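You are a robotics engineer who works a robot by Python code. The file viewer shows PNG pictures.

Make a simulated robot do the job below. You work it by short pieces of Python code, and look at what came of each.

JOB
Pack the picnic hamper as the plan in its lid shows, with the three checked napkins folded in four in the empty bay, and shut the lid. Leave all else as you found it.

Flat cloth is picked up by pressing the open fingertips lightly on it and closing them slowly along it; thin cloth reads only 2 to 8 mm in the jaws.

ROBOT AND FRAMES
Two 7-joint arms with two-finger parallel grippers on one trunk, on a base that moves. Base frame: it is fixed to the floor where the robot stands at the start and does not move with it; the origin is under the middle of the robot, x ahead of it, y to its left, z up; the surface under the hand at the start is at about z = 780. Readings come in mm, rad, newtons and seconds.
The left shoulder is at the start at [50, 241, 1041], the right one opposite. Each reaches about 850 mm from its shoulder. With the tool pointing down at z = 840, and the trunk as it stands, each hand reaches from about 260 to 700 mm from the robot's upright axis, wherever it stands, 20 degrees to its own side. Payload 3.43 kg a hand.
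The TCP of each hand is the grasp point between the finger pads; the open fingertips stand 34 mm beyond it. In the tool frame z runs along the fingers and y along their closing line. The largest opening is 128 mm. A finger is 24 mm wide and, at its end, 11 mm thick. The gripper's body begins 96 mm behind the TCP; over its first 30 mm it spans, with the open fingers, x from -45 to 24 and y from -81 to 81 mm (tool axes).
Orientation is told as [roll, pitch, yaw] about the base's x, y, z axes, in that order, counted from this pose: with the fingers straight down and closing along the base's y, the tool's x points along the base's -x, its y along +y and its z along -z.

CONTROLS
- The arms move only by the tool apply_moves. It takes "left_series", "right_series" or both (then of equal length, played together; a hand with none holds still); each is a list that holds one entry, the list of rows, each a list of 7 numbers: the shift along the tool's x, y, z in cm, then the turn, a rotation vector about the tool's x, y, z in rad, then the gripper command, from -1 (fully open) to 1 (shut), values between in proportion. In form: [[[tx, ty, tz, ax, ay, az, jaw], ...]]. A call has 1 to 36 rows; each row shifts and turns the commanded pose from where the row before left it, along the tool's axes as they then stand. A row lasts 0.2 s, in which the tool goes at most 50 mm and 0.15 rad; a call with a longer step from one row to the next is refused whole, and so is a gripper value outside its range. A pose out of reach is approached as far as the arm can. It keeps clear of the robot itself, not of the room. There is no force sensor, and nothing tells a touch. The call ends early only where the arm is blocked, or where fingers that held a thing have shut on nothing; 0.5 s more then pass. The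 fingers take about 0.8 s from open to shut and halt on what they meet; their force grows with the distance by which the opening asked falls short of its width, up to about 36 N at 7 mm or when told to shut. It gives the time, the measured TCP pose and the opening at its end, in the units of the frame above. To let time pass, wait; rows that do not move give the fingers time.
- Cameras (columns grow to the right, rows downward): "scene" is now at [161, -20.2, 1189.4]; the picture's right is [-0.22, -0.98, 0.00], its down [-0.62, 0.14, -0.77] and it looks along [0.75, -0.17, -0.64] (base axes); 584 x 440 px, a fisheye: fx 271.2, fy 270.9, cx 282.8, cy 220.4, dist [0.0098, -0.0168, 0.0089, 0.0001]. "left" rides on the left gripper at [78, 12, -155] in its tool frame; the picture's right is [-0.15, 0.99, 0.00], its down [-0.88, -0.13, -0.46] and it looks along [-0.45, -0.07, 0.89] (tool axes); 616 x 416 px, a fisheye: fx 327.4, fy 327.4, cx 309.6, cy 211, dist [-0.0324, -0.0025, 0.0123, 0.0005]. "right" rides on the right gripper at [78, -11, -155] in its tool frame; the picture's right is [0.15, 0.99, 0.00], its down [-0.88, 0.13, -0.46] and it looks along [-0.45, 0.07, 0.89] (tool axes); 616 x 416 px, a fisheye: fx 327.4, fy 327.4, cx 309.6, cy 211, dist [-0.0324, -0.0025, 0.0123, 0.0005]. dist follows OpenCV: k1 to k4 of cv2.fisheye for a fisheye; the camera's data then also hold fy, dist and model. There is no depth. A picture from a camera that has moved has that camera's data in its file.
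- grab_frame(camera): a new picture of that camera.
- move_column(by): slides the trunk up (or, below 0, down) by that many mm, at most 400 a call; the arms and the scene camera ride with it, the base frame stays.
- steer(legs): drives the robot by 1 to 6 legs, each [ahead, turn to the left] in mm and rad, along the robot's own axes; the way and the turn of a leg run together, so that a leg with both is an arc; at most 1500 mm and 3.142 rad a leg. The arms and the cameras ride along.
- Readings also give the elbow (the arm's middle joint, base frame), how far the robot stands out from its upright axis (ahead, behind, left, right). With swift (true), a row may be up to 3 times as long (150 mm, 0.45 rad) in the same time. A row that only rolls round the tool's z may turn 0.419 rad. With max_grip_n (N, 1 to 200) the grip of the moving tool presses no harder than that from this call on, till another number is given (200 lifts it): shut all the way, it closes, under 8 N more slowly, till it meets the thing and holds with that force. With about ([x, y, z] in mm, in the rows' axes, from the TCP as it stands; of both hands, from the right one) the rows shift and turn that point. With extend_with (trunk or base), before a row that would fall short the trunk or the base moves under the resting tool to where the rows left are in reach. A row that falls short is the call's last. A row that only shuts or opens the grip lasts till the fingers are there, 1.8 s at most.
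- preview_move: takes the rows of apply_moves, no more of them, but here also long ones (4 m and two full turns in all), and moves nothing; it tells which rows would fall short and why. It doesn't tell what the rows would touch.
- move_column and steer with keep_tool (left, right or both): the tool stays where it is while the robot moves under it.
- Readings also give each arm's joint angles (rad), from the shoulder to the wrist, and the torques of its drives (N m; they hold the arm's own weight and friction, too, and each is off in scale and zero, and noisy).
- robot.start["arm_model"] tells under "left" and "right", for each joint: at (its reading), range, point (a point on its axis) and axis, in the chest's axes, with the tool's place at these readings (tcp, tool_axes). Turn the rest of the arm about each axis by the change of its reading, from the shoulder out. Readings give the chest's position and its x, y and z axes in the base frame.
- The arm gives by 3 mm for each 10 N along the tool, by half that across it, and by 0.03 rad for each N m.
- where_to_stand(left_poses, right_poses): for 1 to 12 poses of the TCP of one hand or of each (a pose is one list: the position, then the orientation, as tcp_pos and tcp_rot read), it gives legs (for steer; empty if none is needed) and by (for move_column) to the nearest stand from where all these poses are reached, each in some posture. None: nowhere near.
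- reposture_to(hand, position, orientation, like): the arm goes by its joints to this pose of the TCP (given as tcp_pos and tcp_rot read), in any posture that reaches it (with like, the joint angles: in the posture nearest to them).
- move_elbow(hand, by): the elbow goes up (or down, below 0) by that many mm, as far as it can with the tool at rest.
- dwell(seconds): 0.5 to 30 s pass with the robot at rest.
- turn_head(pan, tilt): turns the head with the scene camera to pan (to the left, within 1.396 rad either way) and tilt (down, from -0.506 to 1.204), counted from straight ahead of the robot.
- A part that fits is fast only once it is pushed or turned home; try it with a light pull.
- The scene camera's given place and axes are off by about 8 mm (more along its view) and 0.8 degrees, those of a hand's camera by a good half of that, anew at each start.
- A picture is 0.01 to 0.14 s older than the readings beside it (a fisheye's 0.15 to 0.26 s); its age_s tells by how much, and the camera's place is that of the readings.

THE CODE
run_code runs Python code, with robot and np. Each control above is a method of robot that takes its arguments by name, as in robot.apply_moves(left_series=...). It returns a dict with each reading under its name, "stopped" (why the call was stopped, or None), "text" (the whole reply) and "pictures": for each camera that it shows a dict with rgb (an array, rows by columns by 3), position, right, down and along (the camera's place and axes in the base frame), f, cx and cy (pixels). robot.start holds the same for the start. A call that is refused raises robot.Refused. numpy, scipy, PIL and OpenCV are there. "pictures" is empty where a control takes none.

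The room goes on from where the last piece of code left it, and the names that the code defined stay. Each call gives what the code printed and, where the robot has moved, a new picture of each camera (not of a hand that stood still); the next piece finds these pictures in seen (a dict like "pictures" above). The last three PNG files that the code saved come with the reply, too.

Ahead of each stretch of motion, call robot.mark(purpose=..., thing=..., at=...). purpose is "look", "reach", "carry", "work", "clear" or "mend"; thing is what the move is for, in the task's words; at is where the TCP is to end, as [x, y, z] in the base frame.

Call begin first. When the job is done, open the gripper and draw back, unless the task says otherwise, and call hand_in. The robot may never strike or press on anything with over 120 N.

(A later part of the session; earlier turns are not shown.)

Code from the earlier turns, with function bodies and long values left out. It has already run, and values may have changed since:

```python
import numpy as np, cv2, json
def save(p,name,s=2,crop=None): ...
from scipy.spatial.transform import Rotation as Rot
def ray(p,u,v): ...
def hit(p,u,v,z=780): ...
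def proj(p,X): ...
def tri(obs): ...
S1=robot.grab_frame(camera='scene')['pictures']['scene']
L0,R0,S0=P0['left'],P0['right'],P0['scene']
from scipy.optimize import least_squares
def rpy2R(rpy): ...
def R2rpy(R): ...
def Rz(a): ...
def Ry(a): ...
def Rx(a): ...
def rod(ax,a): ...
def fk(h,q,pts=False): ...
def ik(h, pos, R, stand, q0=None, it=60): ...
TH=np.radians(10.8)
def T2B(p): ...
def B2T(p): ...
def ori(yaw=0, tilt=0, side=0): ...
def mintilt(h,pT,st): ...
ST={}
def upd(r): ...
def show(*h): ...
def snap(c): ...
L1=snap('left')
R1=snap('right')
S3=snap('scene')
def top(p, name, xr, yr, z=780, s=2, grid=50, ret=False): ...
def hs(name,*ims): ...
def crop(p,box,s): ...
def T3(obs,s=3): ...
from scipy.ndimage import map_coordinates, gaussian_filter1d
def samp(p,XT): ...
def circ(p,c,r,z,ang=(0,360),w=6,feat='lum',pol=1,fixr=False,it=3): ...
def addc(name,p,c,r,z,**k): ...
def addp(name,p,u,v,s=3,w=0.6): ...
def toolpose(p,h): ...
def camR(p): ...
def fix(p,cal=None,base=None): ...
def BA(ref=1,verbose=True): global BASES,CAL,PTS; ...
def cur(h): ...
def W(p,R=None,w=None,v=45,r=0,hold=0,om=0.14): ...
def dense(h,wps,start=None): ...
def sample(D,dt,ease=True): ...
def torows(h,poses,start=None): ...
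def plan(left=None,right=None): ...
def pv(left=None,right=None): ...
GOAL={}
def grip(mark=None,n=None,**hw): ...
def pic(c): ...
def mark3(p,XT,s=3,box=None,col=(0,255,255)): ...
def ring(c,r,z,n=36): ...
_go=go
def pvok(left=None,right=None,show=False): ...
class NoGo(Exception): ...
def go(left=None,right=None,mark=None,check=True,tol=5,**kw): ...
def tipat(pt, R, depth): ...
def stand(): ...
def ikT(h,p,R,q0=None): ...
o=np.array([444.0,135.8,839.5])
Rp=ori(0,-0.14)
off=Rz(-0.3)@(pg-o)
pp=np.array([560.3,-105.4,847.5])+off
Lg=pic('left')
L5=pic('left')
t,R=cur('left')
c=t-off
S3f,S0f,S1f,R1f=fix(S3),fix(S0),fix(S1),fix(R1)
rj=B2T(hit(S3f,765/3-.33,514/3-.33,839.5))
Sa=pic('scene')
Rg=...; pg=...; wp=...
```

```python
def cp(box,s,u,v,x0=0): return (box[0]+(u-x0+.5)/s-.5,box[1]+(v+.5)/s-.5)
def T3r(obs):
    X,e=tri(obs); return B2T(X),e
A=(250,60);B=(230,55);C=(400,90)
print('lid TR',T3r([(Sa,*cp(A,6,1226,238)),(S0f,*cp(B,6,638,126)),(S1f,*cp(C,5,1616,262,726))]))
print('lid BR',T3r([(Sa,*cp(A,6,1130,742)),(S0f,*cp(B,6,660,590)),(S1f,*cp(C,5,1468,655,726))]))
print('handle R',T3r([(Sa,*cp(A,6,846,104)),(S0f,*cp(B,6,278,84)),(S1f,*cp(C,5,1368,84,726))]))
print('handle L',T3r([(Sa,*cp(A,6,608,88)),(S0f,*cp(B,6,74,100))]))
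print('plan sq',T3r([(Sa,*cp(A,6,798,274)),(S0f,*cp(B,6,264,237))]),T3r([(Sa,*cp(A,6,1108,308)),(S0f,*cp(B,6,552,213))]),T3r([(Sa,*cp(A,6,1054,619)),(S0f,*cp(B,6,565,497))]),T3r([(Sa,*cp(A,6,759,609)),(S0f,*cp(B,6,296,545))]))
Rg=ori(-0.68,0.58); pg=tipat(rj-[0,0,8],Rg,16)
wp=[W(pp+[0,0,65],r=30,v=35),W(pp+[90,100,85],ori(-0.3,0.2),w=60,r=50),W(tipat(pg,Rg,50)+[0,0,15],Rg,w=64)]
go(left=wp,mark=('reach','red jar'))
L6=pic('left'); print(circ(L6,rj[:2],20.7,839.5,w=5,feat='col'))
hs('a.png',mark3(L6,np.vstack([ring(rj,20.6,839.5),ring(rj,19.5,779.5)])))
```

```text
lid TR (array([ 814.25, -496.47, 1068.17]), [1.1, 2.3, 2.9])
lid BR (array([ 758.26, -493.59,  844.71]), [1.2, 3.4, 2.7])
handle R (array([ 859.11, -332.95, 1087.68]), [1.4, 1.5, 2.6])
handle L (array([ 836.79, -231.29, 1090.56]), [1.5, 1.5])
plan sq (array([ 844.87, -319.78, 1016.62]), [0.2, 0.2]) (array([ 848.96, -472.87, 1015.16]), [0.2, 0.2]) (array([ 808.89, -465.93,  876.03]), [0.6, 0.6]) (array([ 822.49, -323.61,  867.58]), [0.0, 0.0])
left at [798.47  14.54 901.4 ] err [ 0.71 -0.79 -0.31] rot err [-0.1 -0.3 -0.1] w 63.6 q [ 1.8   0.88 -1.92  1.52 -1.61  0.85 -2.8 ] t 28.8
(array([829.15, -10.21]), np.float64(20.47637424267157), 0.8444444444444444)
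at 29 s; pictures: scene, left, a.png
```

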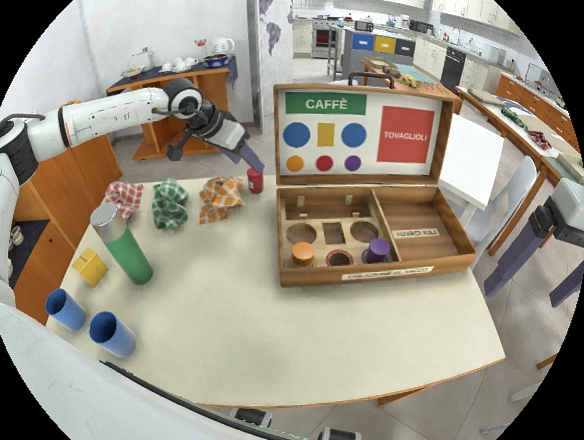

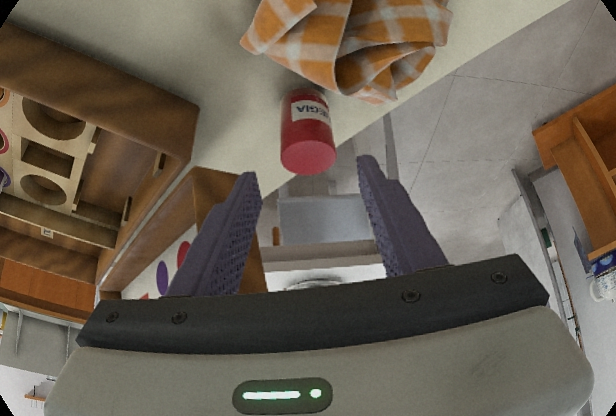

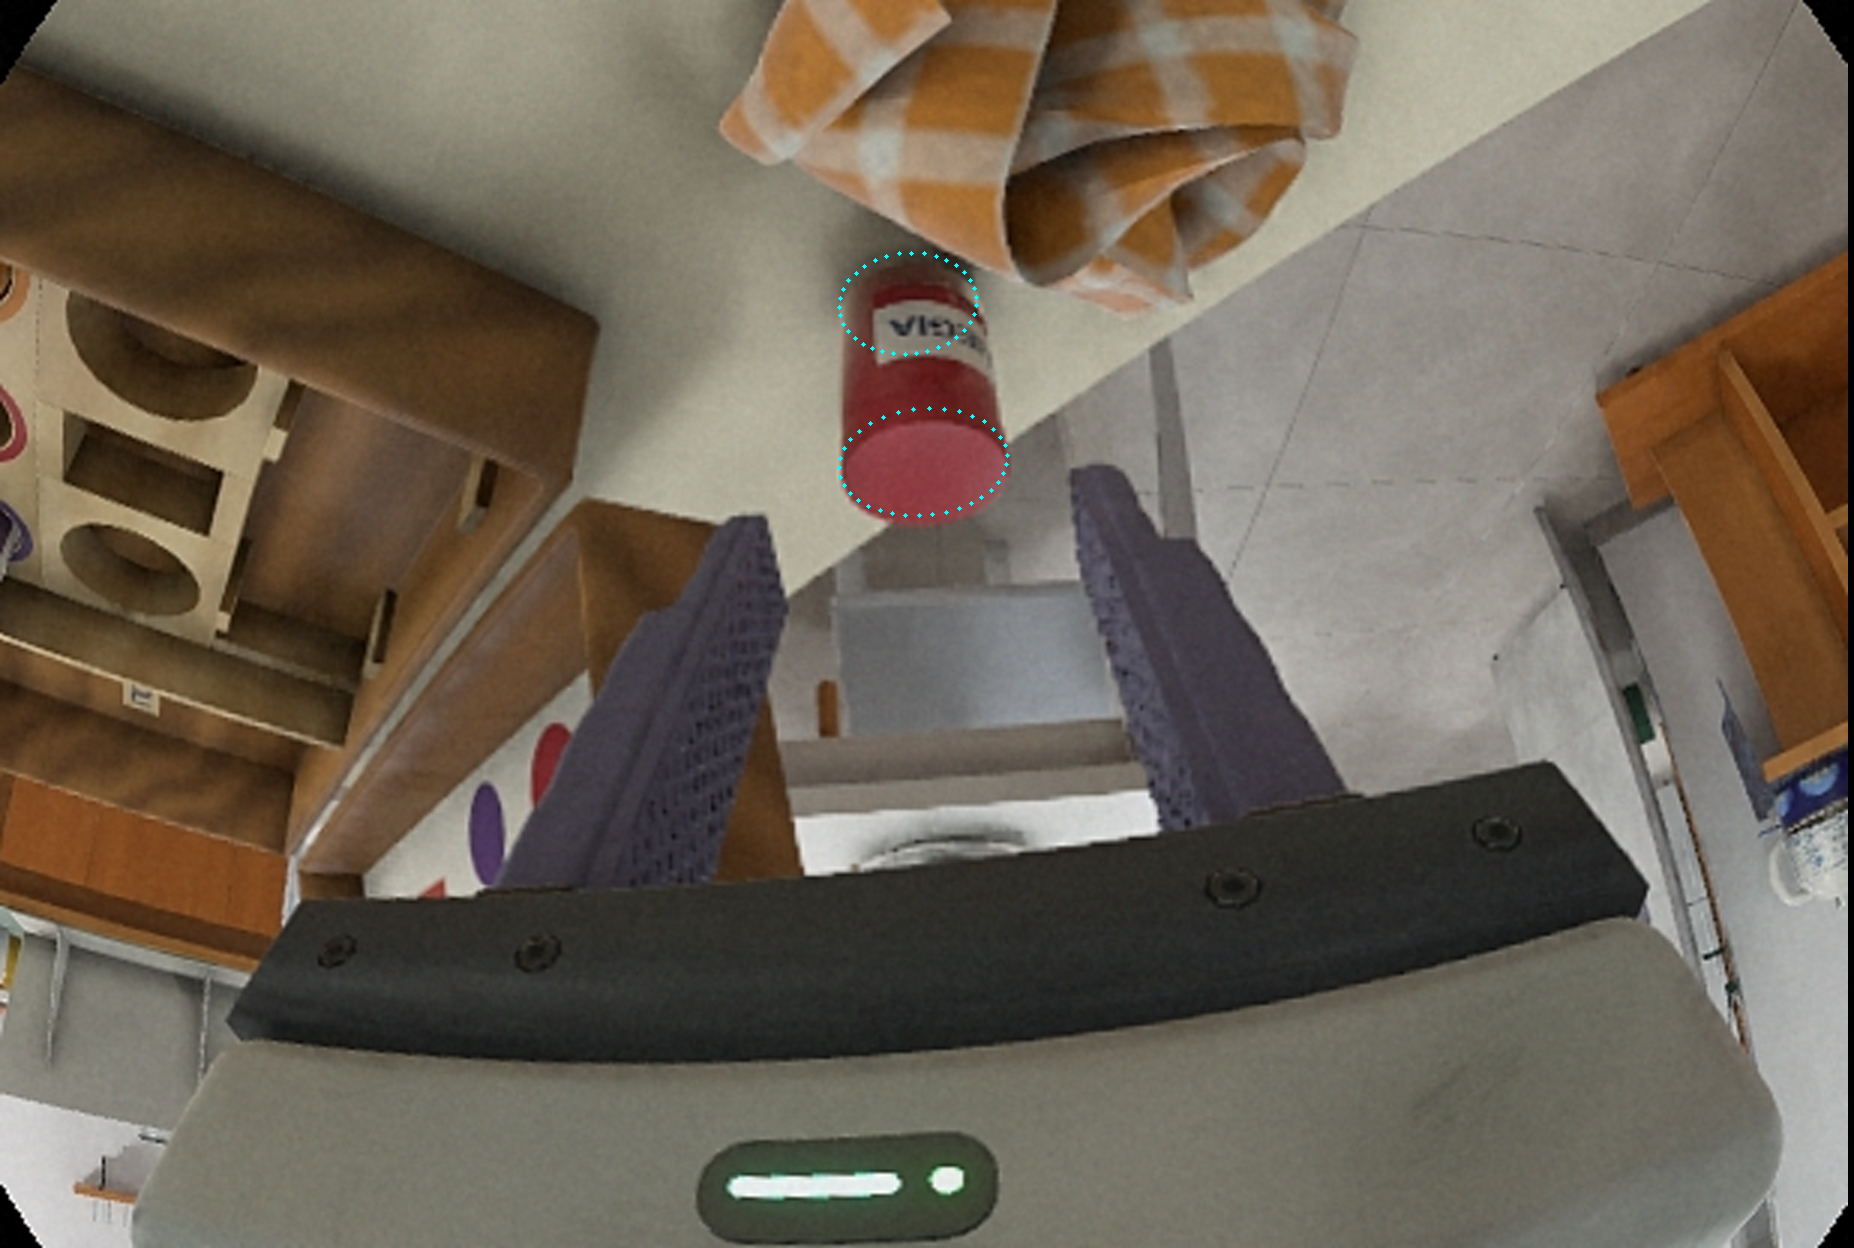

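```python
rj=np.array([829.0,-10.1,839.5]); pg=tipat(rj-[0,0,8],Rg,16)
go(left=[W(pg,w=54,v=25)],mark=('reach','red jar'))
grip(left=0,n=15)
Lg=pic('left'); c,r_,q=circ(Lg,rj[:2],20.7,839.5,w=3,feat='col'); print(c,r_,q)
t,R=cur('left'); off=Rz(0.68-0.2)@(t-np.array([*c,839.5])); Rp=ori(-0.2,0.58); pp=np.array([560.2,-179.2,847.5])+off
go(left=[W(pg+[-10,10,85],r=40),W(pg+[-130,-10,110],ori(-0.5,0.58),r=60),W(pp+[0,0,80],Rp,r=30),W(pp+[0,0,36],v=25)],mark=('carry','red jar'))
L7=pic('left'); t,R=cur('left'); c=t-off; print(c)
hs('a.png',mark3(L7,np.vstack([ring(c,20.6,c[2]),ring(c,19.5,c[2]-60),ring(PTS['hr'],21.6,807.4),ring(PTS['c1'],32.6,807.4),ring(PTS['c2'],32.6,807.4)]),5,(150,60,490,290)))
```

```text
left at [821.49  -4.61 845.1 ] err [-0.7  -0.03  0.22] rot err [ 0.1  0.3 -0.1] w 55.4 q [ 1.68  0.77 -1.95  1.35 -1.59  0.74 -2.84] t 30.0
left grip 41.0 [821.47  -4.71 845.1 ] None
[829.44 -11.81] 20.5372716394732 0.9444444444444444
left at [ 550.17 -177.03  888.5 ] err [ 0.32 -0.45 -0.6 ] rot err [-0.3 -0.1 -0.1] w 41.0 q [ 1.88  0.17 -1.92  1.93 -1.94  1.38 -1.17] t 34.3
[ 560.52 -179.65  882.9 ]
at 34 s; pictures: scene, left, a.png
```

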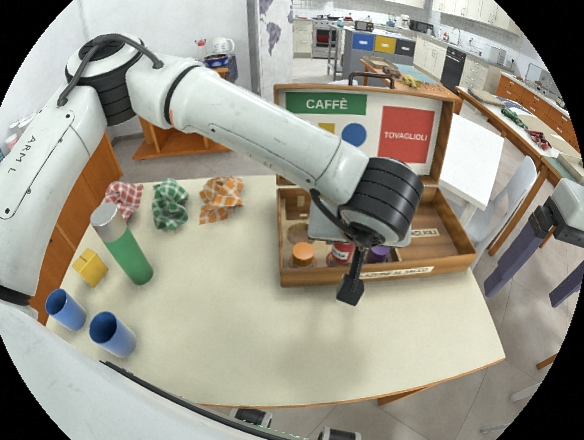

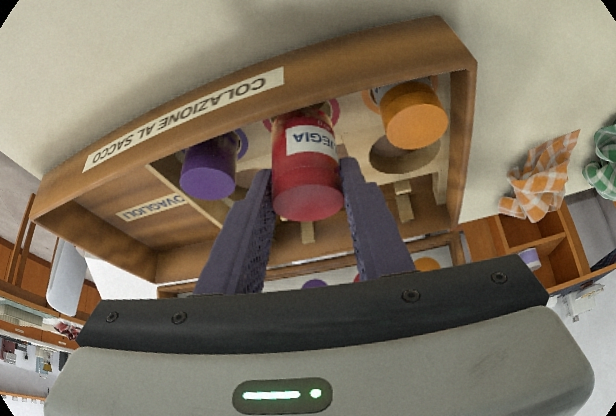

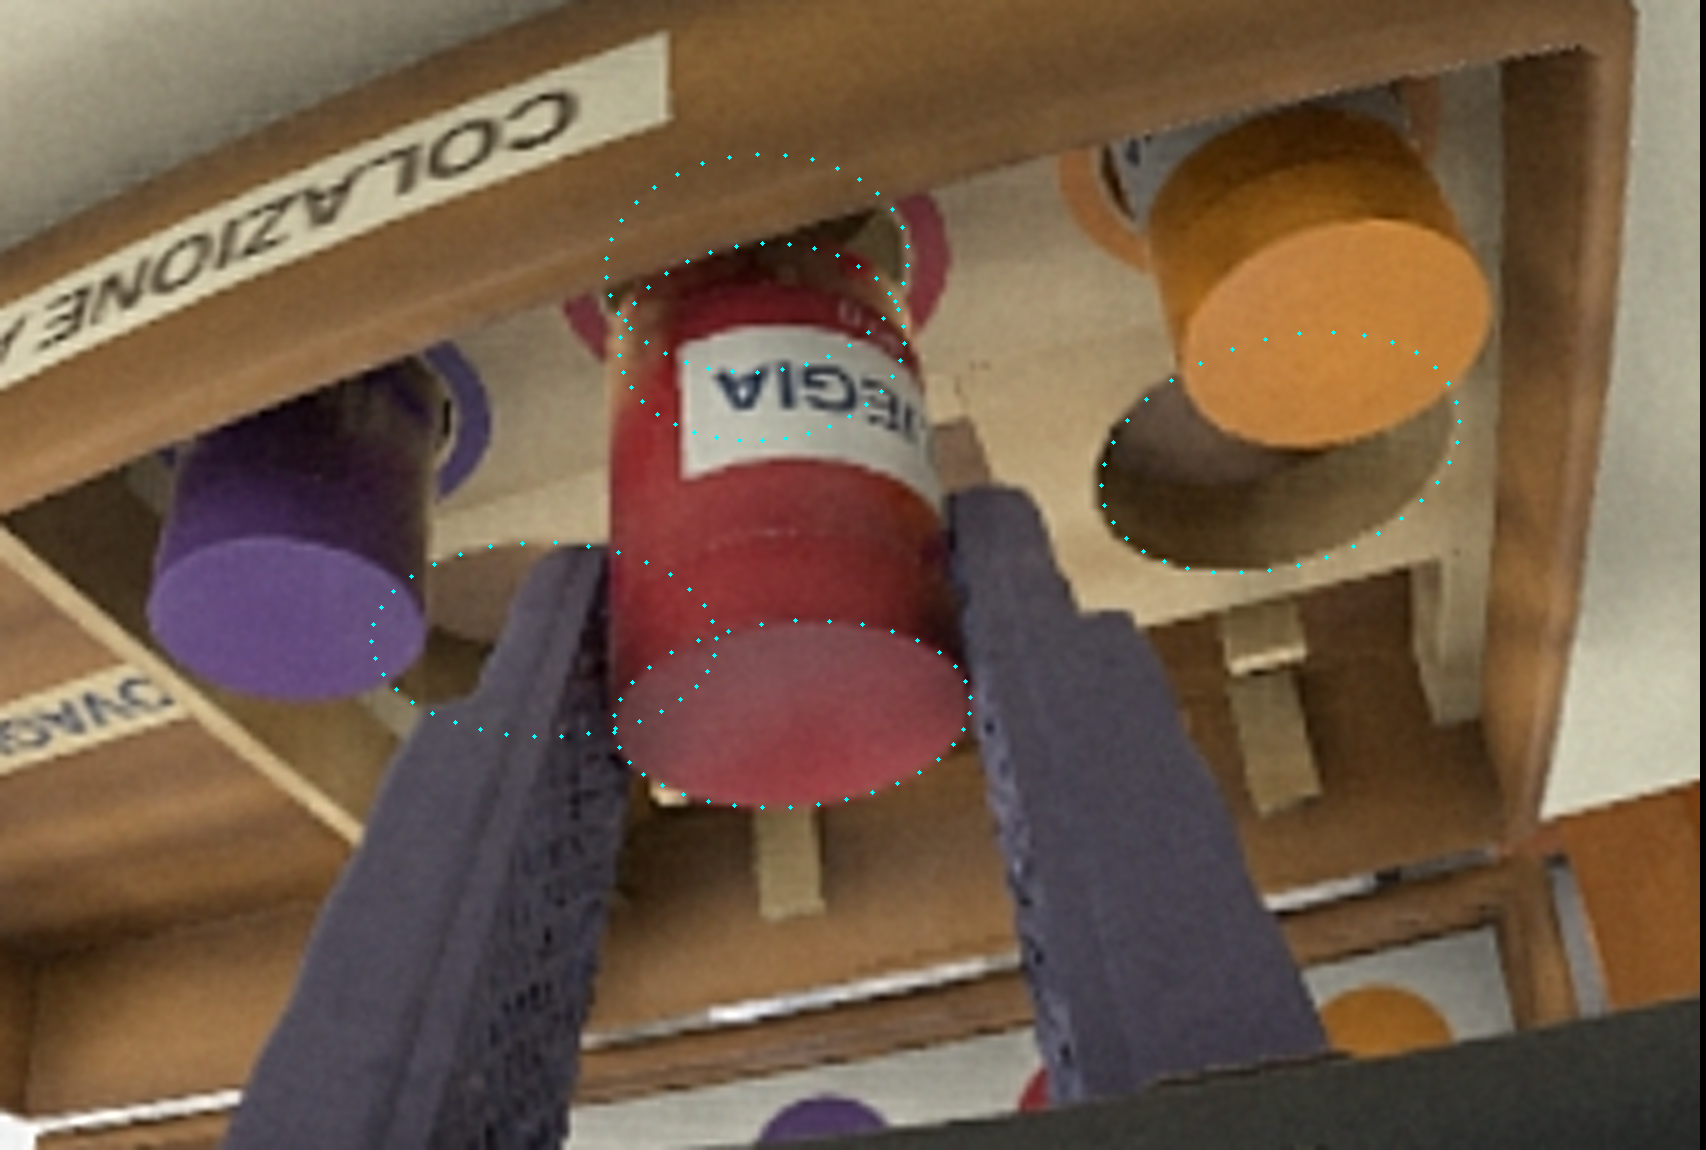

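```python
go(left=[W(pp+[0,0,24],v=20),W(pp,v=10)],mark=('carry','red jar'))
L8=pic('left')
L1f,L0f=fix(L1),fix(L0)
hs('a.png',top(L1f,None,(660,790),(-310,-50),z=807.4,s=3.5,grid=10),top(L7,None,(660,790),(-310,-50),z=807.4,s=3.5,grid=10))
hs('b.png',crop(L1f,(255,175,430,290),6),crop(L6,(60,110,200,260),6))
hs('c.png',crop(L0f,(490,110,616,235),6),crop(L1f,(500,0,616,75),6))
```

```text
left at [ 554.15 -176.97  861.2 ] err [ 4.3  -0.39  8.1 ] rot err [-0.2 -1.2  0.3] w 41.0 q [ 1.83  0.16 -1.96  1.92 -2.03  1.36 -1.12] t 35.5
time: 35.5
left_tcp_pos: [577.5, -70.0, 861.2]
left_tcp_rot: [-0.012, -0.602, -0.002]
left_grip_width: 41.0
left_joint angles: [1.829, 0.155, -1.965, 1.918, -2.032, 1.365, -1.121]
left_joint torques: [4.28, -1.62, 1.92, 2.02, 2.26, -1.28, 0.03]
left_elbow: [498.0, 204.0, 1173.0]
right_tcp_pos: [417.6, -323.3, 1009.3]
right_tcp_rot: [0.0, 0.0, -0.157]
right_grip_width: 127.9
right_joint angles: [2.232, 1.079, -1.829, 2.108, -1.14, 1.698, -2.126]
right_joint torques: [10.04, -4.36, 5.2, -1.77, 0.0
Traceback (most recent call last):
  File "code19", line 2, in <module>
    go(left=[W(pp+[0,0,24],v=20),W(pp,v=10)],mark=('carry','red jar'))
    ~~^^^^^^^^^^^^^^^^^^^^^^^^^^^^^^^^^^^^^^^^^^^^^^^^^^^^^^^^^^^^^^^^
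  File "code14", line 17, in go
    if w and (np.linalg.norm(cur(h)[0]-GOAL[h][0])>tol or r['stopped']): print(r['text'][:500]); raise NoGo('off goal')
                                                                                                 ^^^^^^^^^^^^^^^^^^^^^^
NoGo: off goal
at 35 s; pictures: scene, left
```

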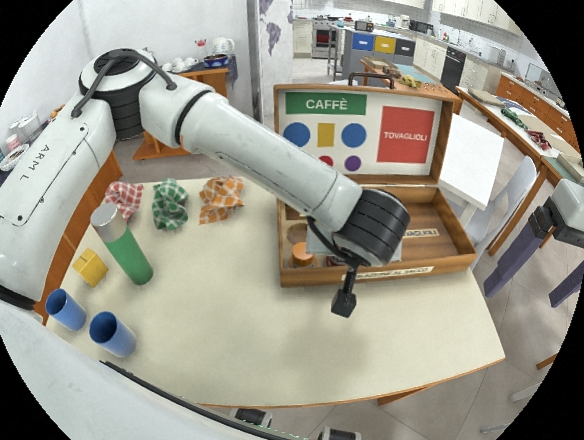

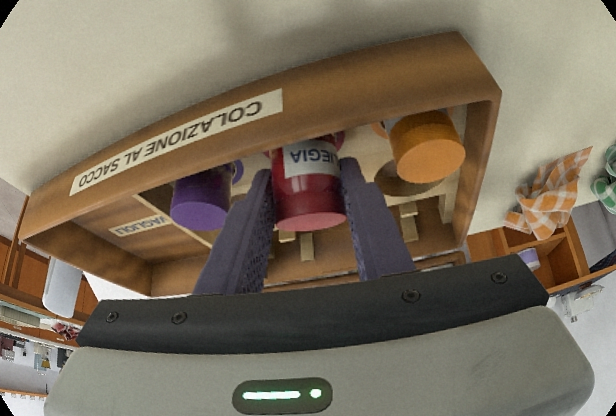

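```python
L8=pic('left'); Sb=pic('scene'); show('left')
t,R=cur('left')
def ring3(c,ax,r,n=36):
    ax=np.array(ax,float); ax/=np.linalg.norm(ax); u=np.cross(ax,[0.01,1,0.02]); u/=np.linalg.norm(u); v=np.cross(ax,u)
    a=np.linspace(0,2*np.pi,n,endpoint=False); return np.array(c)+r*(np.cos(a)[:,None]*u+np.sin(a)[:,None]*v)
c=t-off
hs('a.png',mark3(L8,np.vstack([ring(c,20.6,c[2]),ring(c,19.5,c[2]-60),ring(PTS['hr'],21.6,807.4),ring(PTS['c1'],32.6,807.4)]),7,(220,90,470,270)))
hs('b.png',crop(L7,(240,85,380,235),6),crop(L8,(240,85,380,235),6))
hs('c.png',crop(Lg,(240,85,380,235),6),crop(Sb,(290,220,400,290),8))
```

```text
left T [ 554.15 -176.97  861.2 ] z [ 0.55 -0.12 -0.82] y [ 0.2   0.98 -0.01] w 41.0 q [1.829, 0.155, -1.965, 1.918, -2.032, 1.365, -1.121] elb [ 527.4   107.07 1173.  ]
stop None t 35.5 robot [108.4, -9.5, -0.157] chest [109.1, -8.8, 1102.0]
at 35 s; pictures: a.png, b.png, c.png
```

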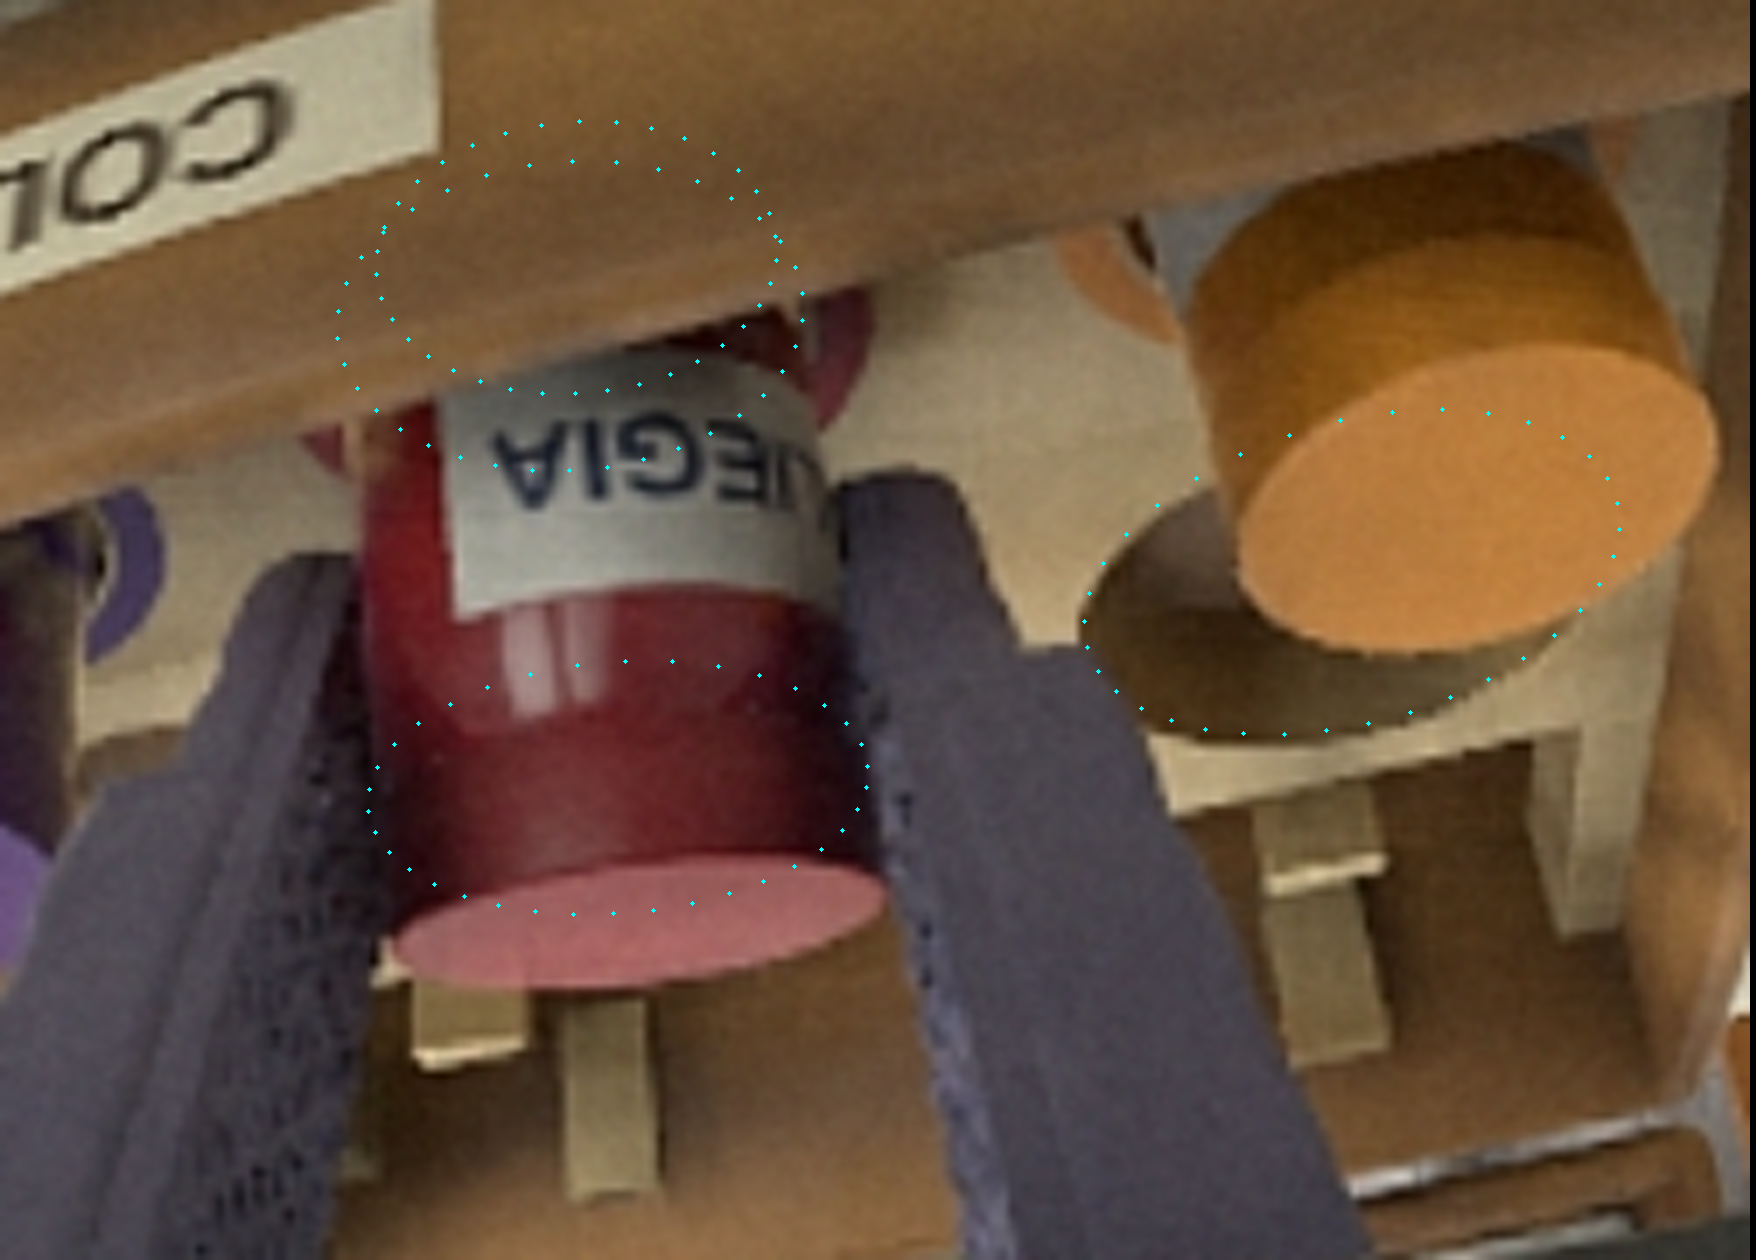

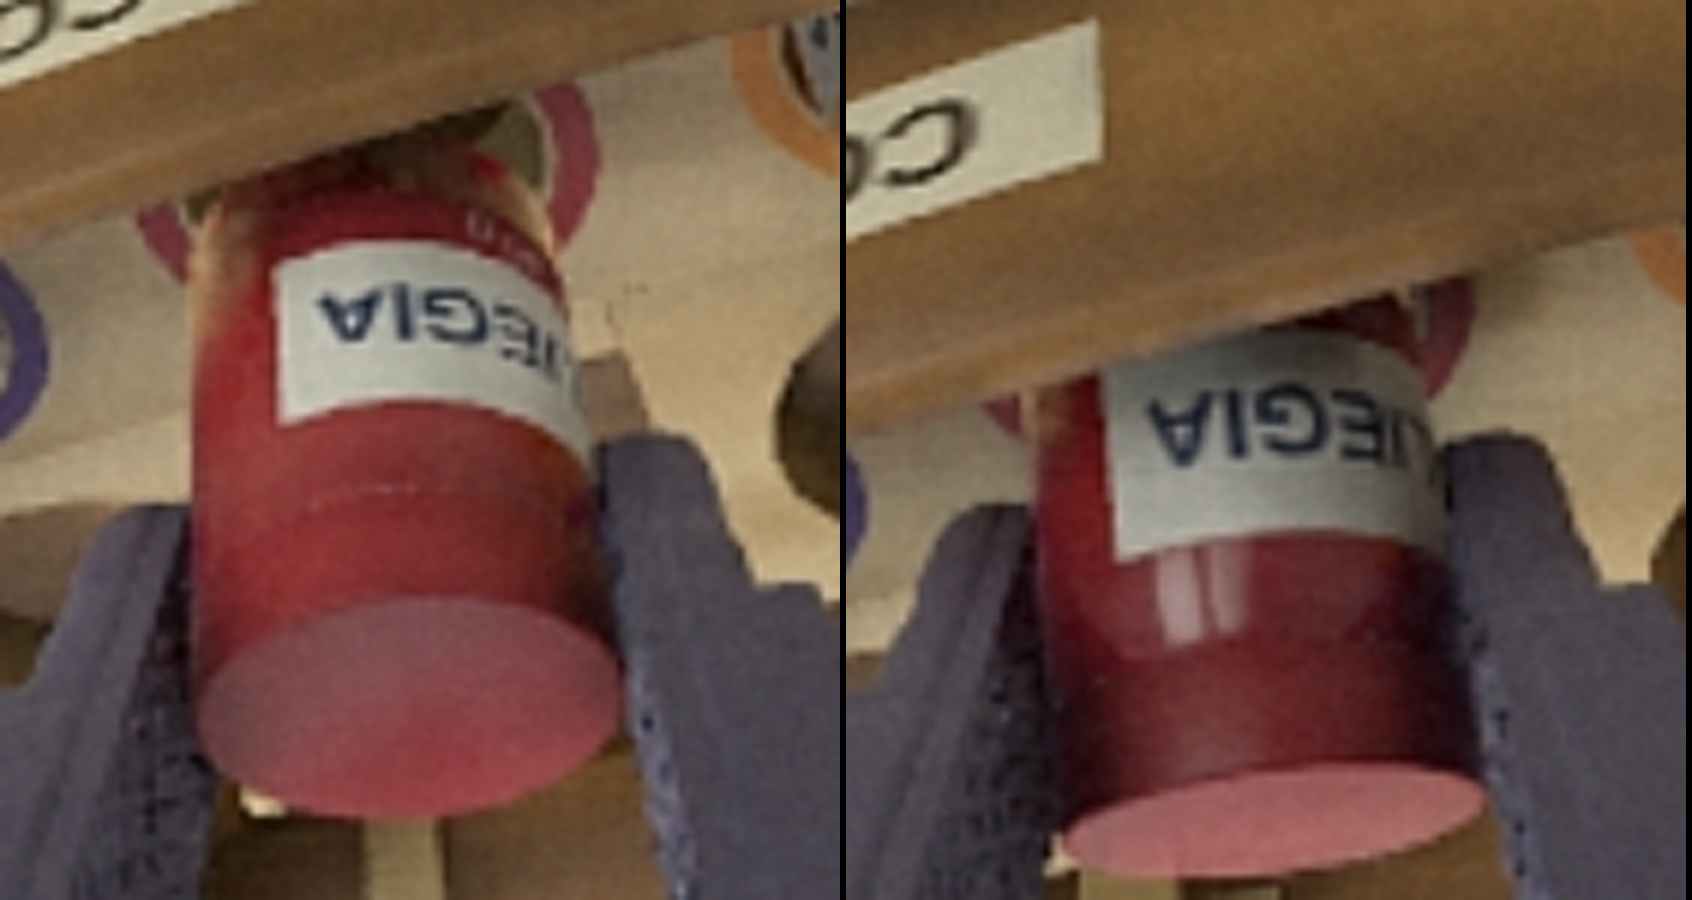

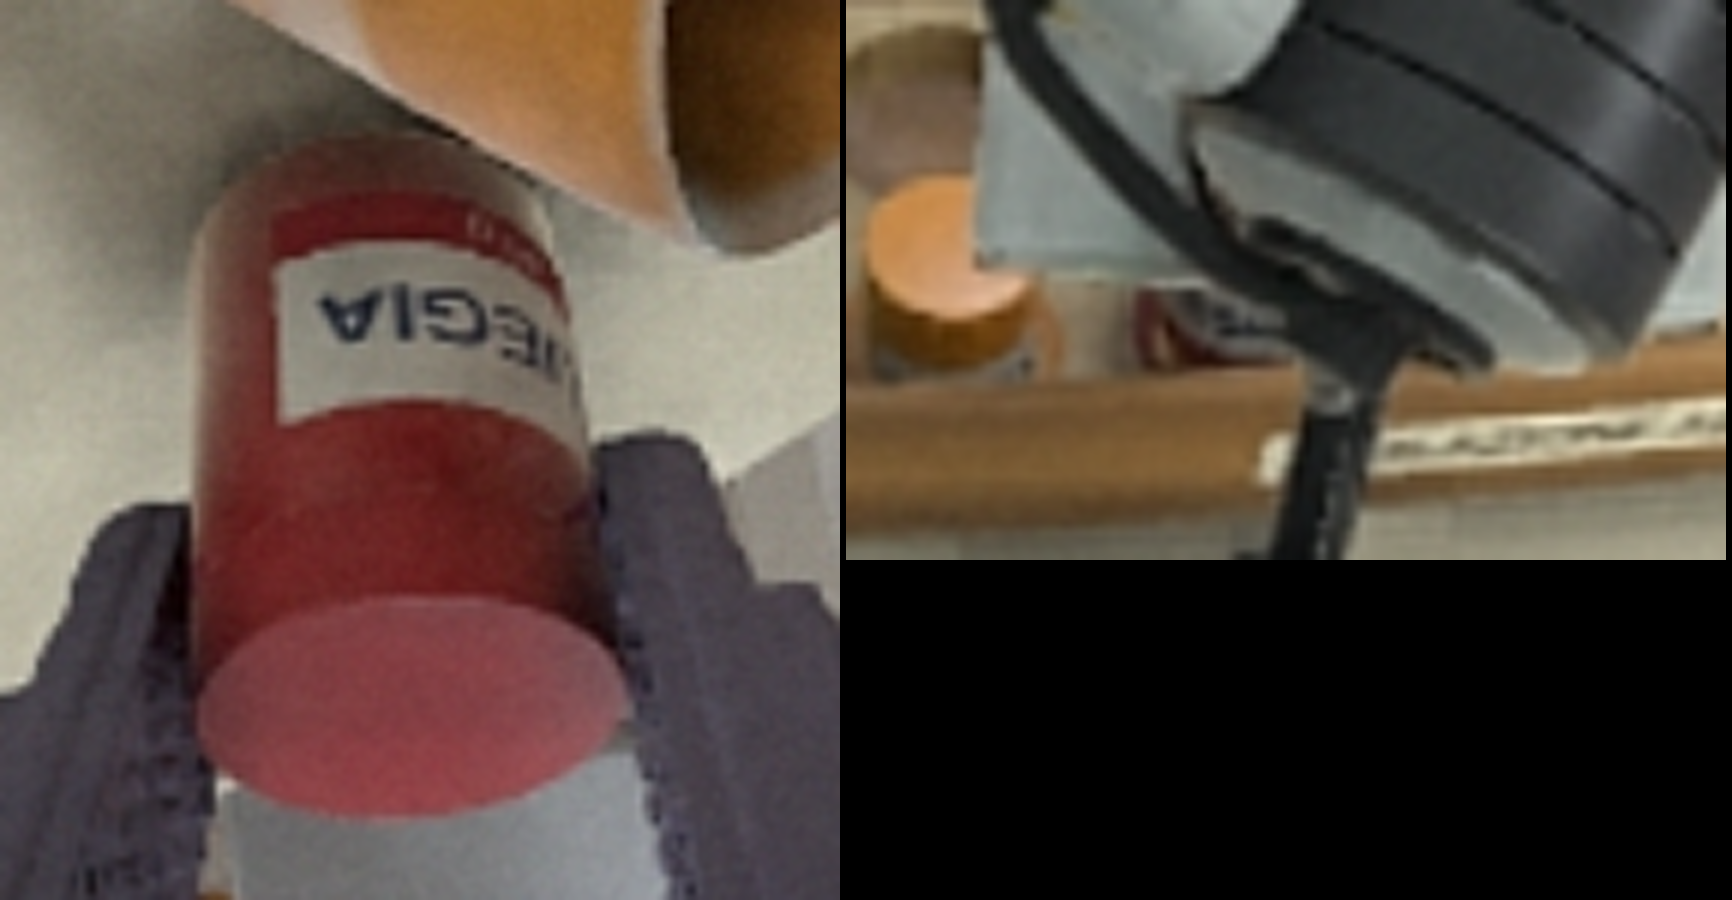

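```python
def fit3(p,c,ax,r,w=2.0,fixr=True,prior=None,ang=None,it=4):
    c=np.array(c,float); ax=np.array(ax,float)/np.linalg.norm(ax); im=p['rgb'].astype(float)
    for k in range(it):
        P=ring3(c,ax,r,90); uv=proj(p,T2B(P)); tg=np.roll(uv,-1,0)-np.roll(uv,1,0); n=np.stack([tg[:,1],-tg[:,0]],-1); n/=np.linalg.norm(n,axis=1,keepdims=True)
        s=np.arange(-w-1,w+1.01,0.2); Q=uv[:,None]+s[None,:,None]*n[:,None]
        v=np.stack([map_coordinates(im[...,j],[Q[...,1],Q[...,0]],order=3,mode='nearest') for j in range(3)],-1)
        g=np.linalg.norm(gaussian_filter1d(v,3,axis=1,order=1),axis=-1)[:,5:-5]; E=Q[np.arange(90),g.argmax(1)+5]; wt=np.clip(g.max(1)/np.median(g.max(1)),0,1)
        def f(x):
            a=ax+np.array([x[3],x[4],0])*0.02; e=((proj(p,T2B(ring3(x[:3],a,r,90)))-E)*n).sum(1)*wt
            return np.r_[e,prior(x[:3],a/np.linalg.norm(a)) if prior else []]
        so=least_squares(f,[*c,0,0],loss='cauchy',f_scale=0.4); c=so.x[:3]; ax=ax+np.array([so.x[3],so.x[4],0])*0.02; ax/=np.linalg.norm(ax)
    return c,ax,float((np.abs(so.fun[:90])<0.6).mean())
for nm,h0 in(('orange',PTS['ho']),('purple',PTS['hp'])):
    ob=[]
    for p in ([L7,L8,Sa] if nm=='orange' else [L5,L7,L8,Sa]):
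        c,r_,q=circ(p,h0[:2],20.6,848,w=4,feat='col'); print(nm,p['cam'],c,round(r_,2),round(q,2)); ob.append((p,*proj(p,T2B([*c,848]))))
    print(T3r(ob))
for r0 in (20.5,20.8):
    print('L7',r0,fit3(L7,[560.5,-179.6,882.9],[0,0,1],r0))
    print('L5',r0,fit3(L5,[559.4,-106.1,885.4],[0,0,1],r0))
u,v=cp((220,90),7,640,921); c0=B2T(hit(L8,u,v,865))
c8,ax8,q=fit3(L8,c0,[0.27,-0.05,1],20.6,w=4,it=6); print(c0,c8,ax8,q,'bottom',c8-60*ax8)
hs('a.png',mark3(L8,np.vstack([ring3(c8,ax8,20.6),ring3(c8-60*ax8,ax8,20),ring(PTS['hr'],21.6,807.4)]),7,(220,90,470,270)))
```

```text
orange left [ 559.58 -106.1 ] 20.21 0.91
orange left [ 562.89 -105.42] 20.67 0.97
orange scene [ 560.64 -104.45] 20.77 0.79
(array([ 561.07, -105.35,  847.85]), [1.0, 1.2, 0.9])
purple left [ 560.5  -253.41] 20.5 0.97
purple left [ 558.97 -252.89] 20.27 0.89
purple left [ 562.02 -255.13] 20.39 0.74
purple scene [ 560.03 -253.85] 20.74 0.73
(array([ 560.23, -253.71,  848.03]), [0.4, 0.9, 1.0, 0.2])
L7 20.5 (array([ 558.8 , -178.99,  884.16]), array([0.01, 0.  , 1.  ]), 0.9111111111111111)
L5 20.5 (array([ 559.06, -105.8 ,  887.96]), array([0.05, 0.02, 1.  ]), 0.7333333333333333)
L7 20.8 (array([ 560.99, -179.64,  882.8 ]), array([0.01, 0.  , 1.  ]), 0.9111111111111111)
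L5 20.8 (array([ 559.81, -105.99,  885.34]), array([0.05, 0.02, 1.  ]), 0.7444444444444445)
[ 568.49 -179.74  865.  ] [ 567.03 -179.98  866.61] [ 0.23 -0.02  0.97] 0.9111111111111111 bottom [ 553.06 -178.69  808.28]
at 35 s; pictures: a.png
```

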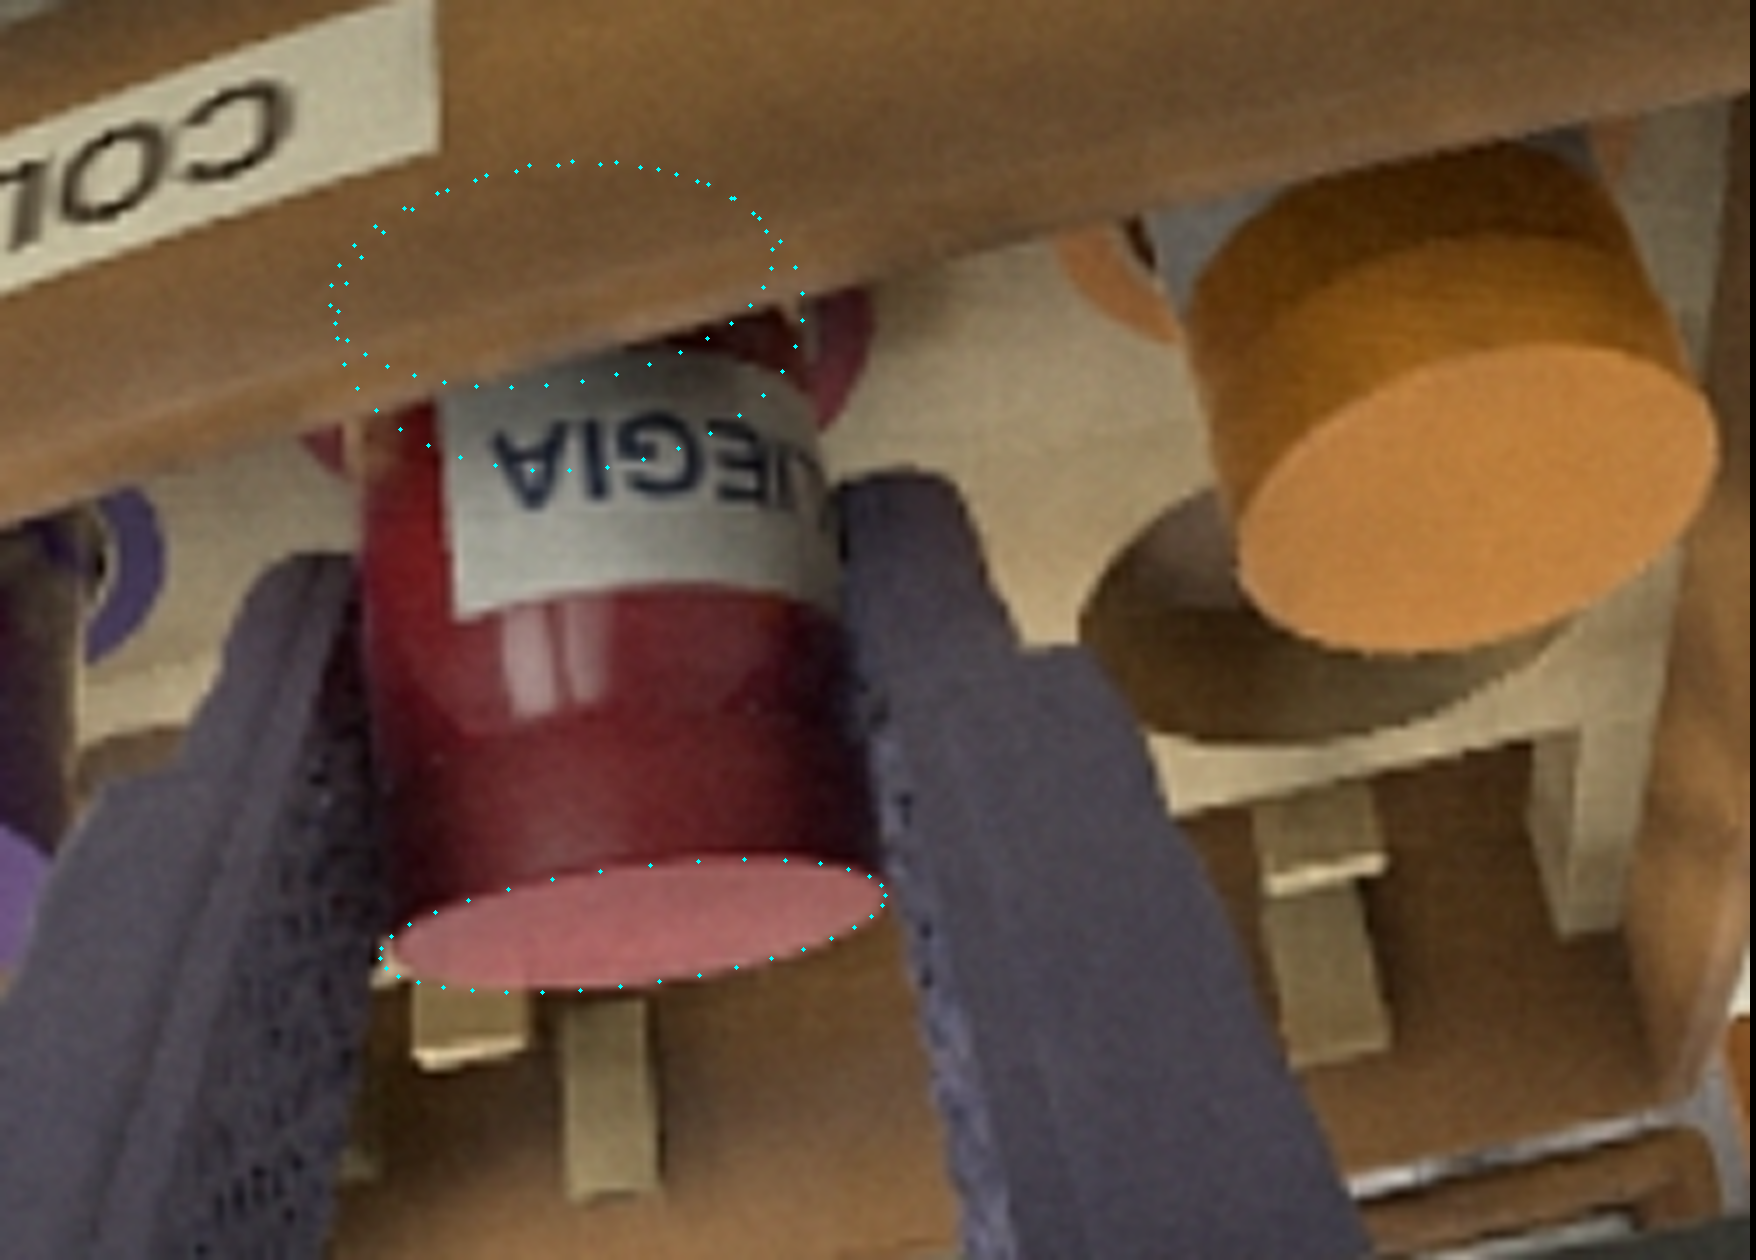

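```python
CMD={}
def RT(R): return Rz(-TH)@R
t,R=cur('left'); ct=RT(R).T@(c8-t); at=RT(R).T@ax8; print(ct,at)
ang=np.arctan2(at[0],-at[2]); print('jar angle in tool',ang)
Rn=ori(-0.2,abs(ang)); print(RT(Rn)@at)
pn=np.array([560.8,-179.3,877])-RT(Rn)@ct; print(pn)
_cur=cur
OVR={'left':(GOAL['left'][0],GOAL['left'][1])}
def cur(h): return OVR[h] if h in OVR else _cur(h)
wp=[W(GOAL['left'][0]+[0,0,20],v=15,r=8),W(pn,Rn,v=15,om=0.08)]
ok=pvok(left=wp); PS=plan(left=wp); rows=torows('left',PS['left']); OVR.clear()
if ok:
    robot.mark(purpose='mend',thing='red jar caught on the rim',at=T2B(pn).tolist())
    r=upd(robot.apply_moves(left_series=[rows])); GOAL['left']=PS['left'][-1]
    t,R=cur('left'); print(t-pn,Rot.from_matrix(R@Rn.T).as_rotvec()*57.3,r['stopped'])
    L9=pic('left'); c9,ax9,q=fit3(L9,t+RT(R)@ct,RT(R)@at,20.6,w=3,it=5); print(c9,ax9,q,'bottom',c9-60*ax9)
    for nm,h0 in(('orange',[560.6,-105.3]),('purple',[560.2,-253.7])): print(nm,circ(L9,h0,20.6,848,w=4,feat='col'))
    hs('a.png',mark3(L9,np.vstack([ring3(c9,ax9,20.6),ring3(c9-60*ax9,ax9,20),ring(PTS['hr'],21.6,807.4)]),7,(220,90,470,270)))
```

```text
[-13.95  -0.47   3.02] [-0.74  0.01 -0.67]
jar angle in tool -0.8367390734694982
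[0.   0.01 1.  ]
[ 549.53 -176.53  868.66]
[0.09 0.32 0.04] [ 0.39  0.15 -0.  ] None
[ 560.07 -178.87  878.66] [-0.04  0.03  1.  ] 0.7 bottom [ 562.26 -180.73  818.73]
orange (array([ 566.53, -104.53]), np.float64(20.849371631369856), 0.8666666666666667)
purple (array([ 562.07, -254.59]), np.float64(23.823759627251878), 0.5777777777777777)
at 37 s; pictures: scene, left, a.png
```

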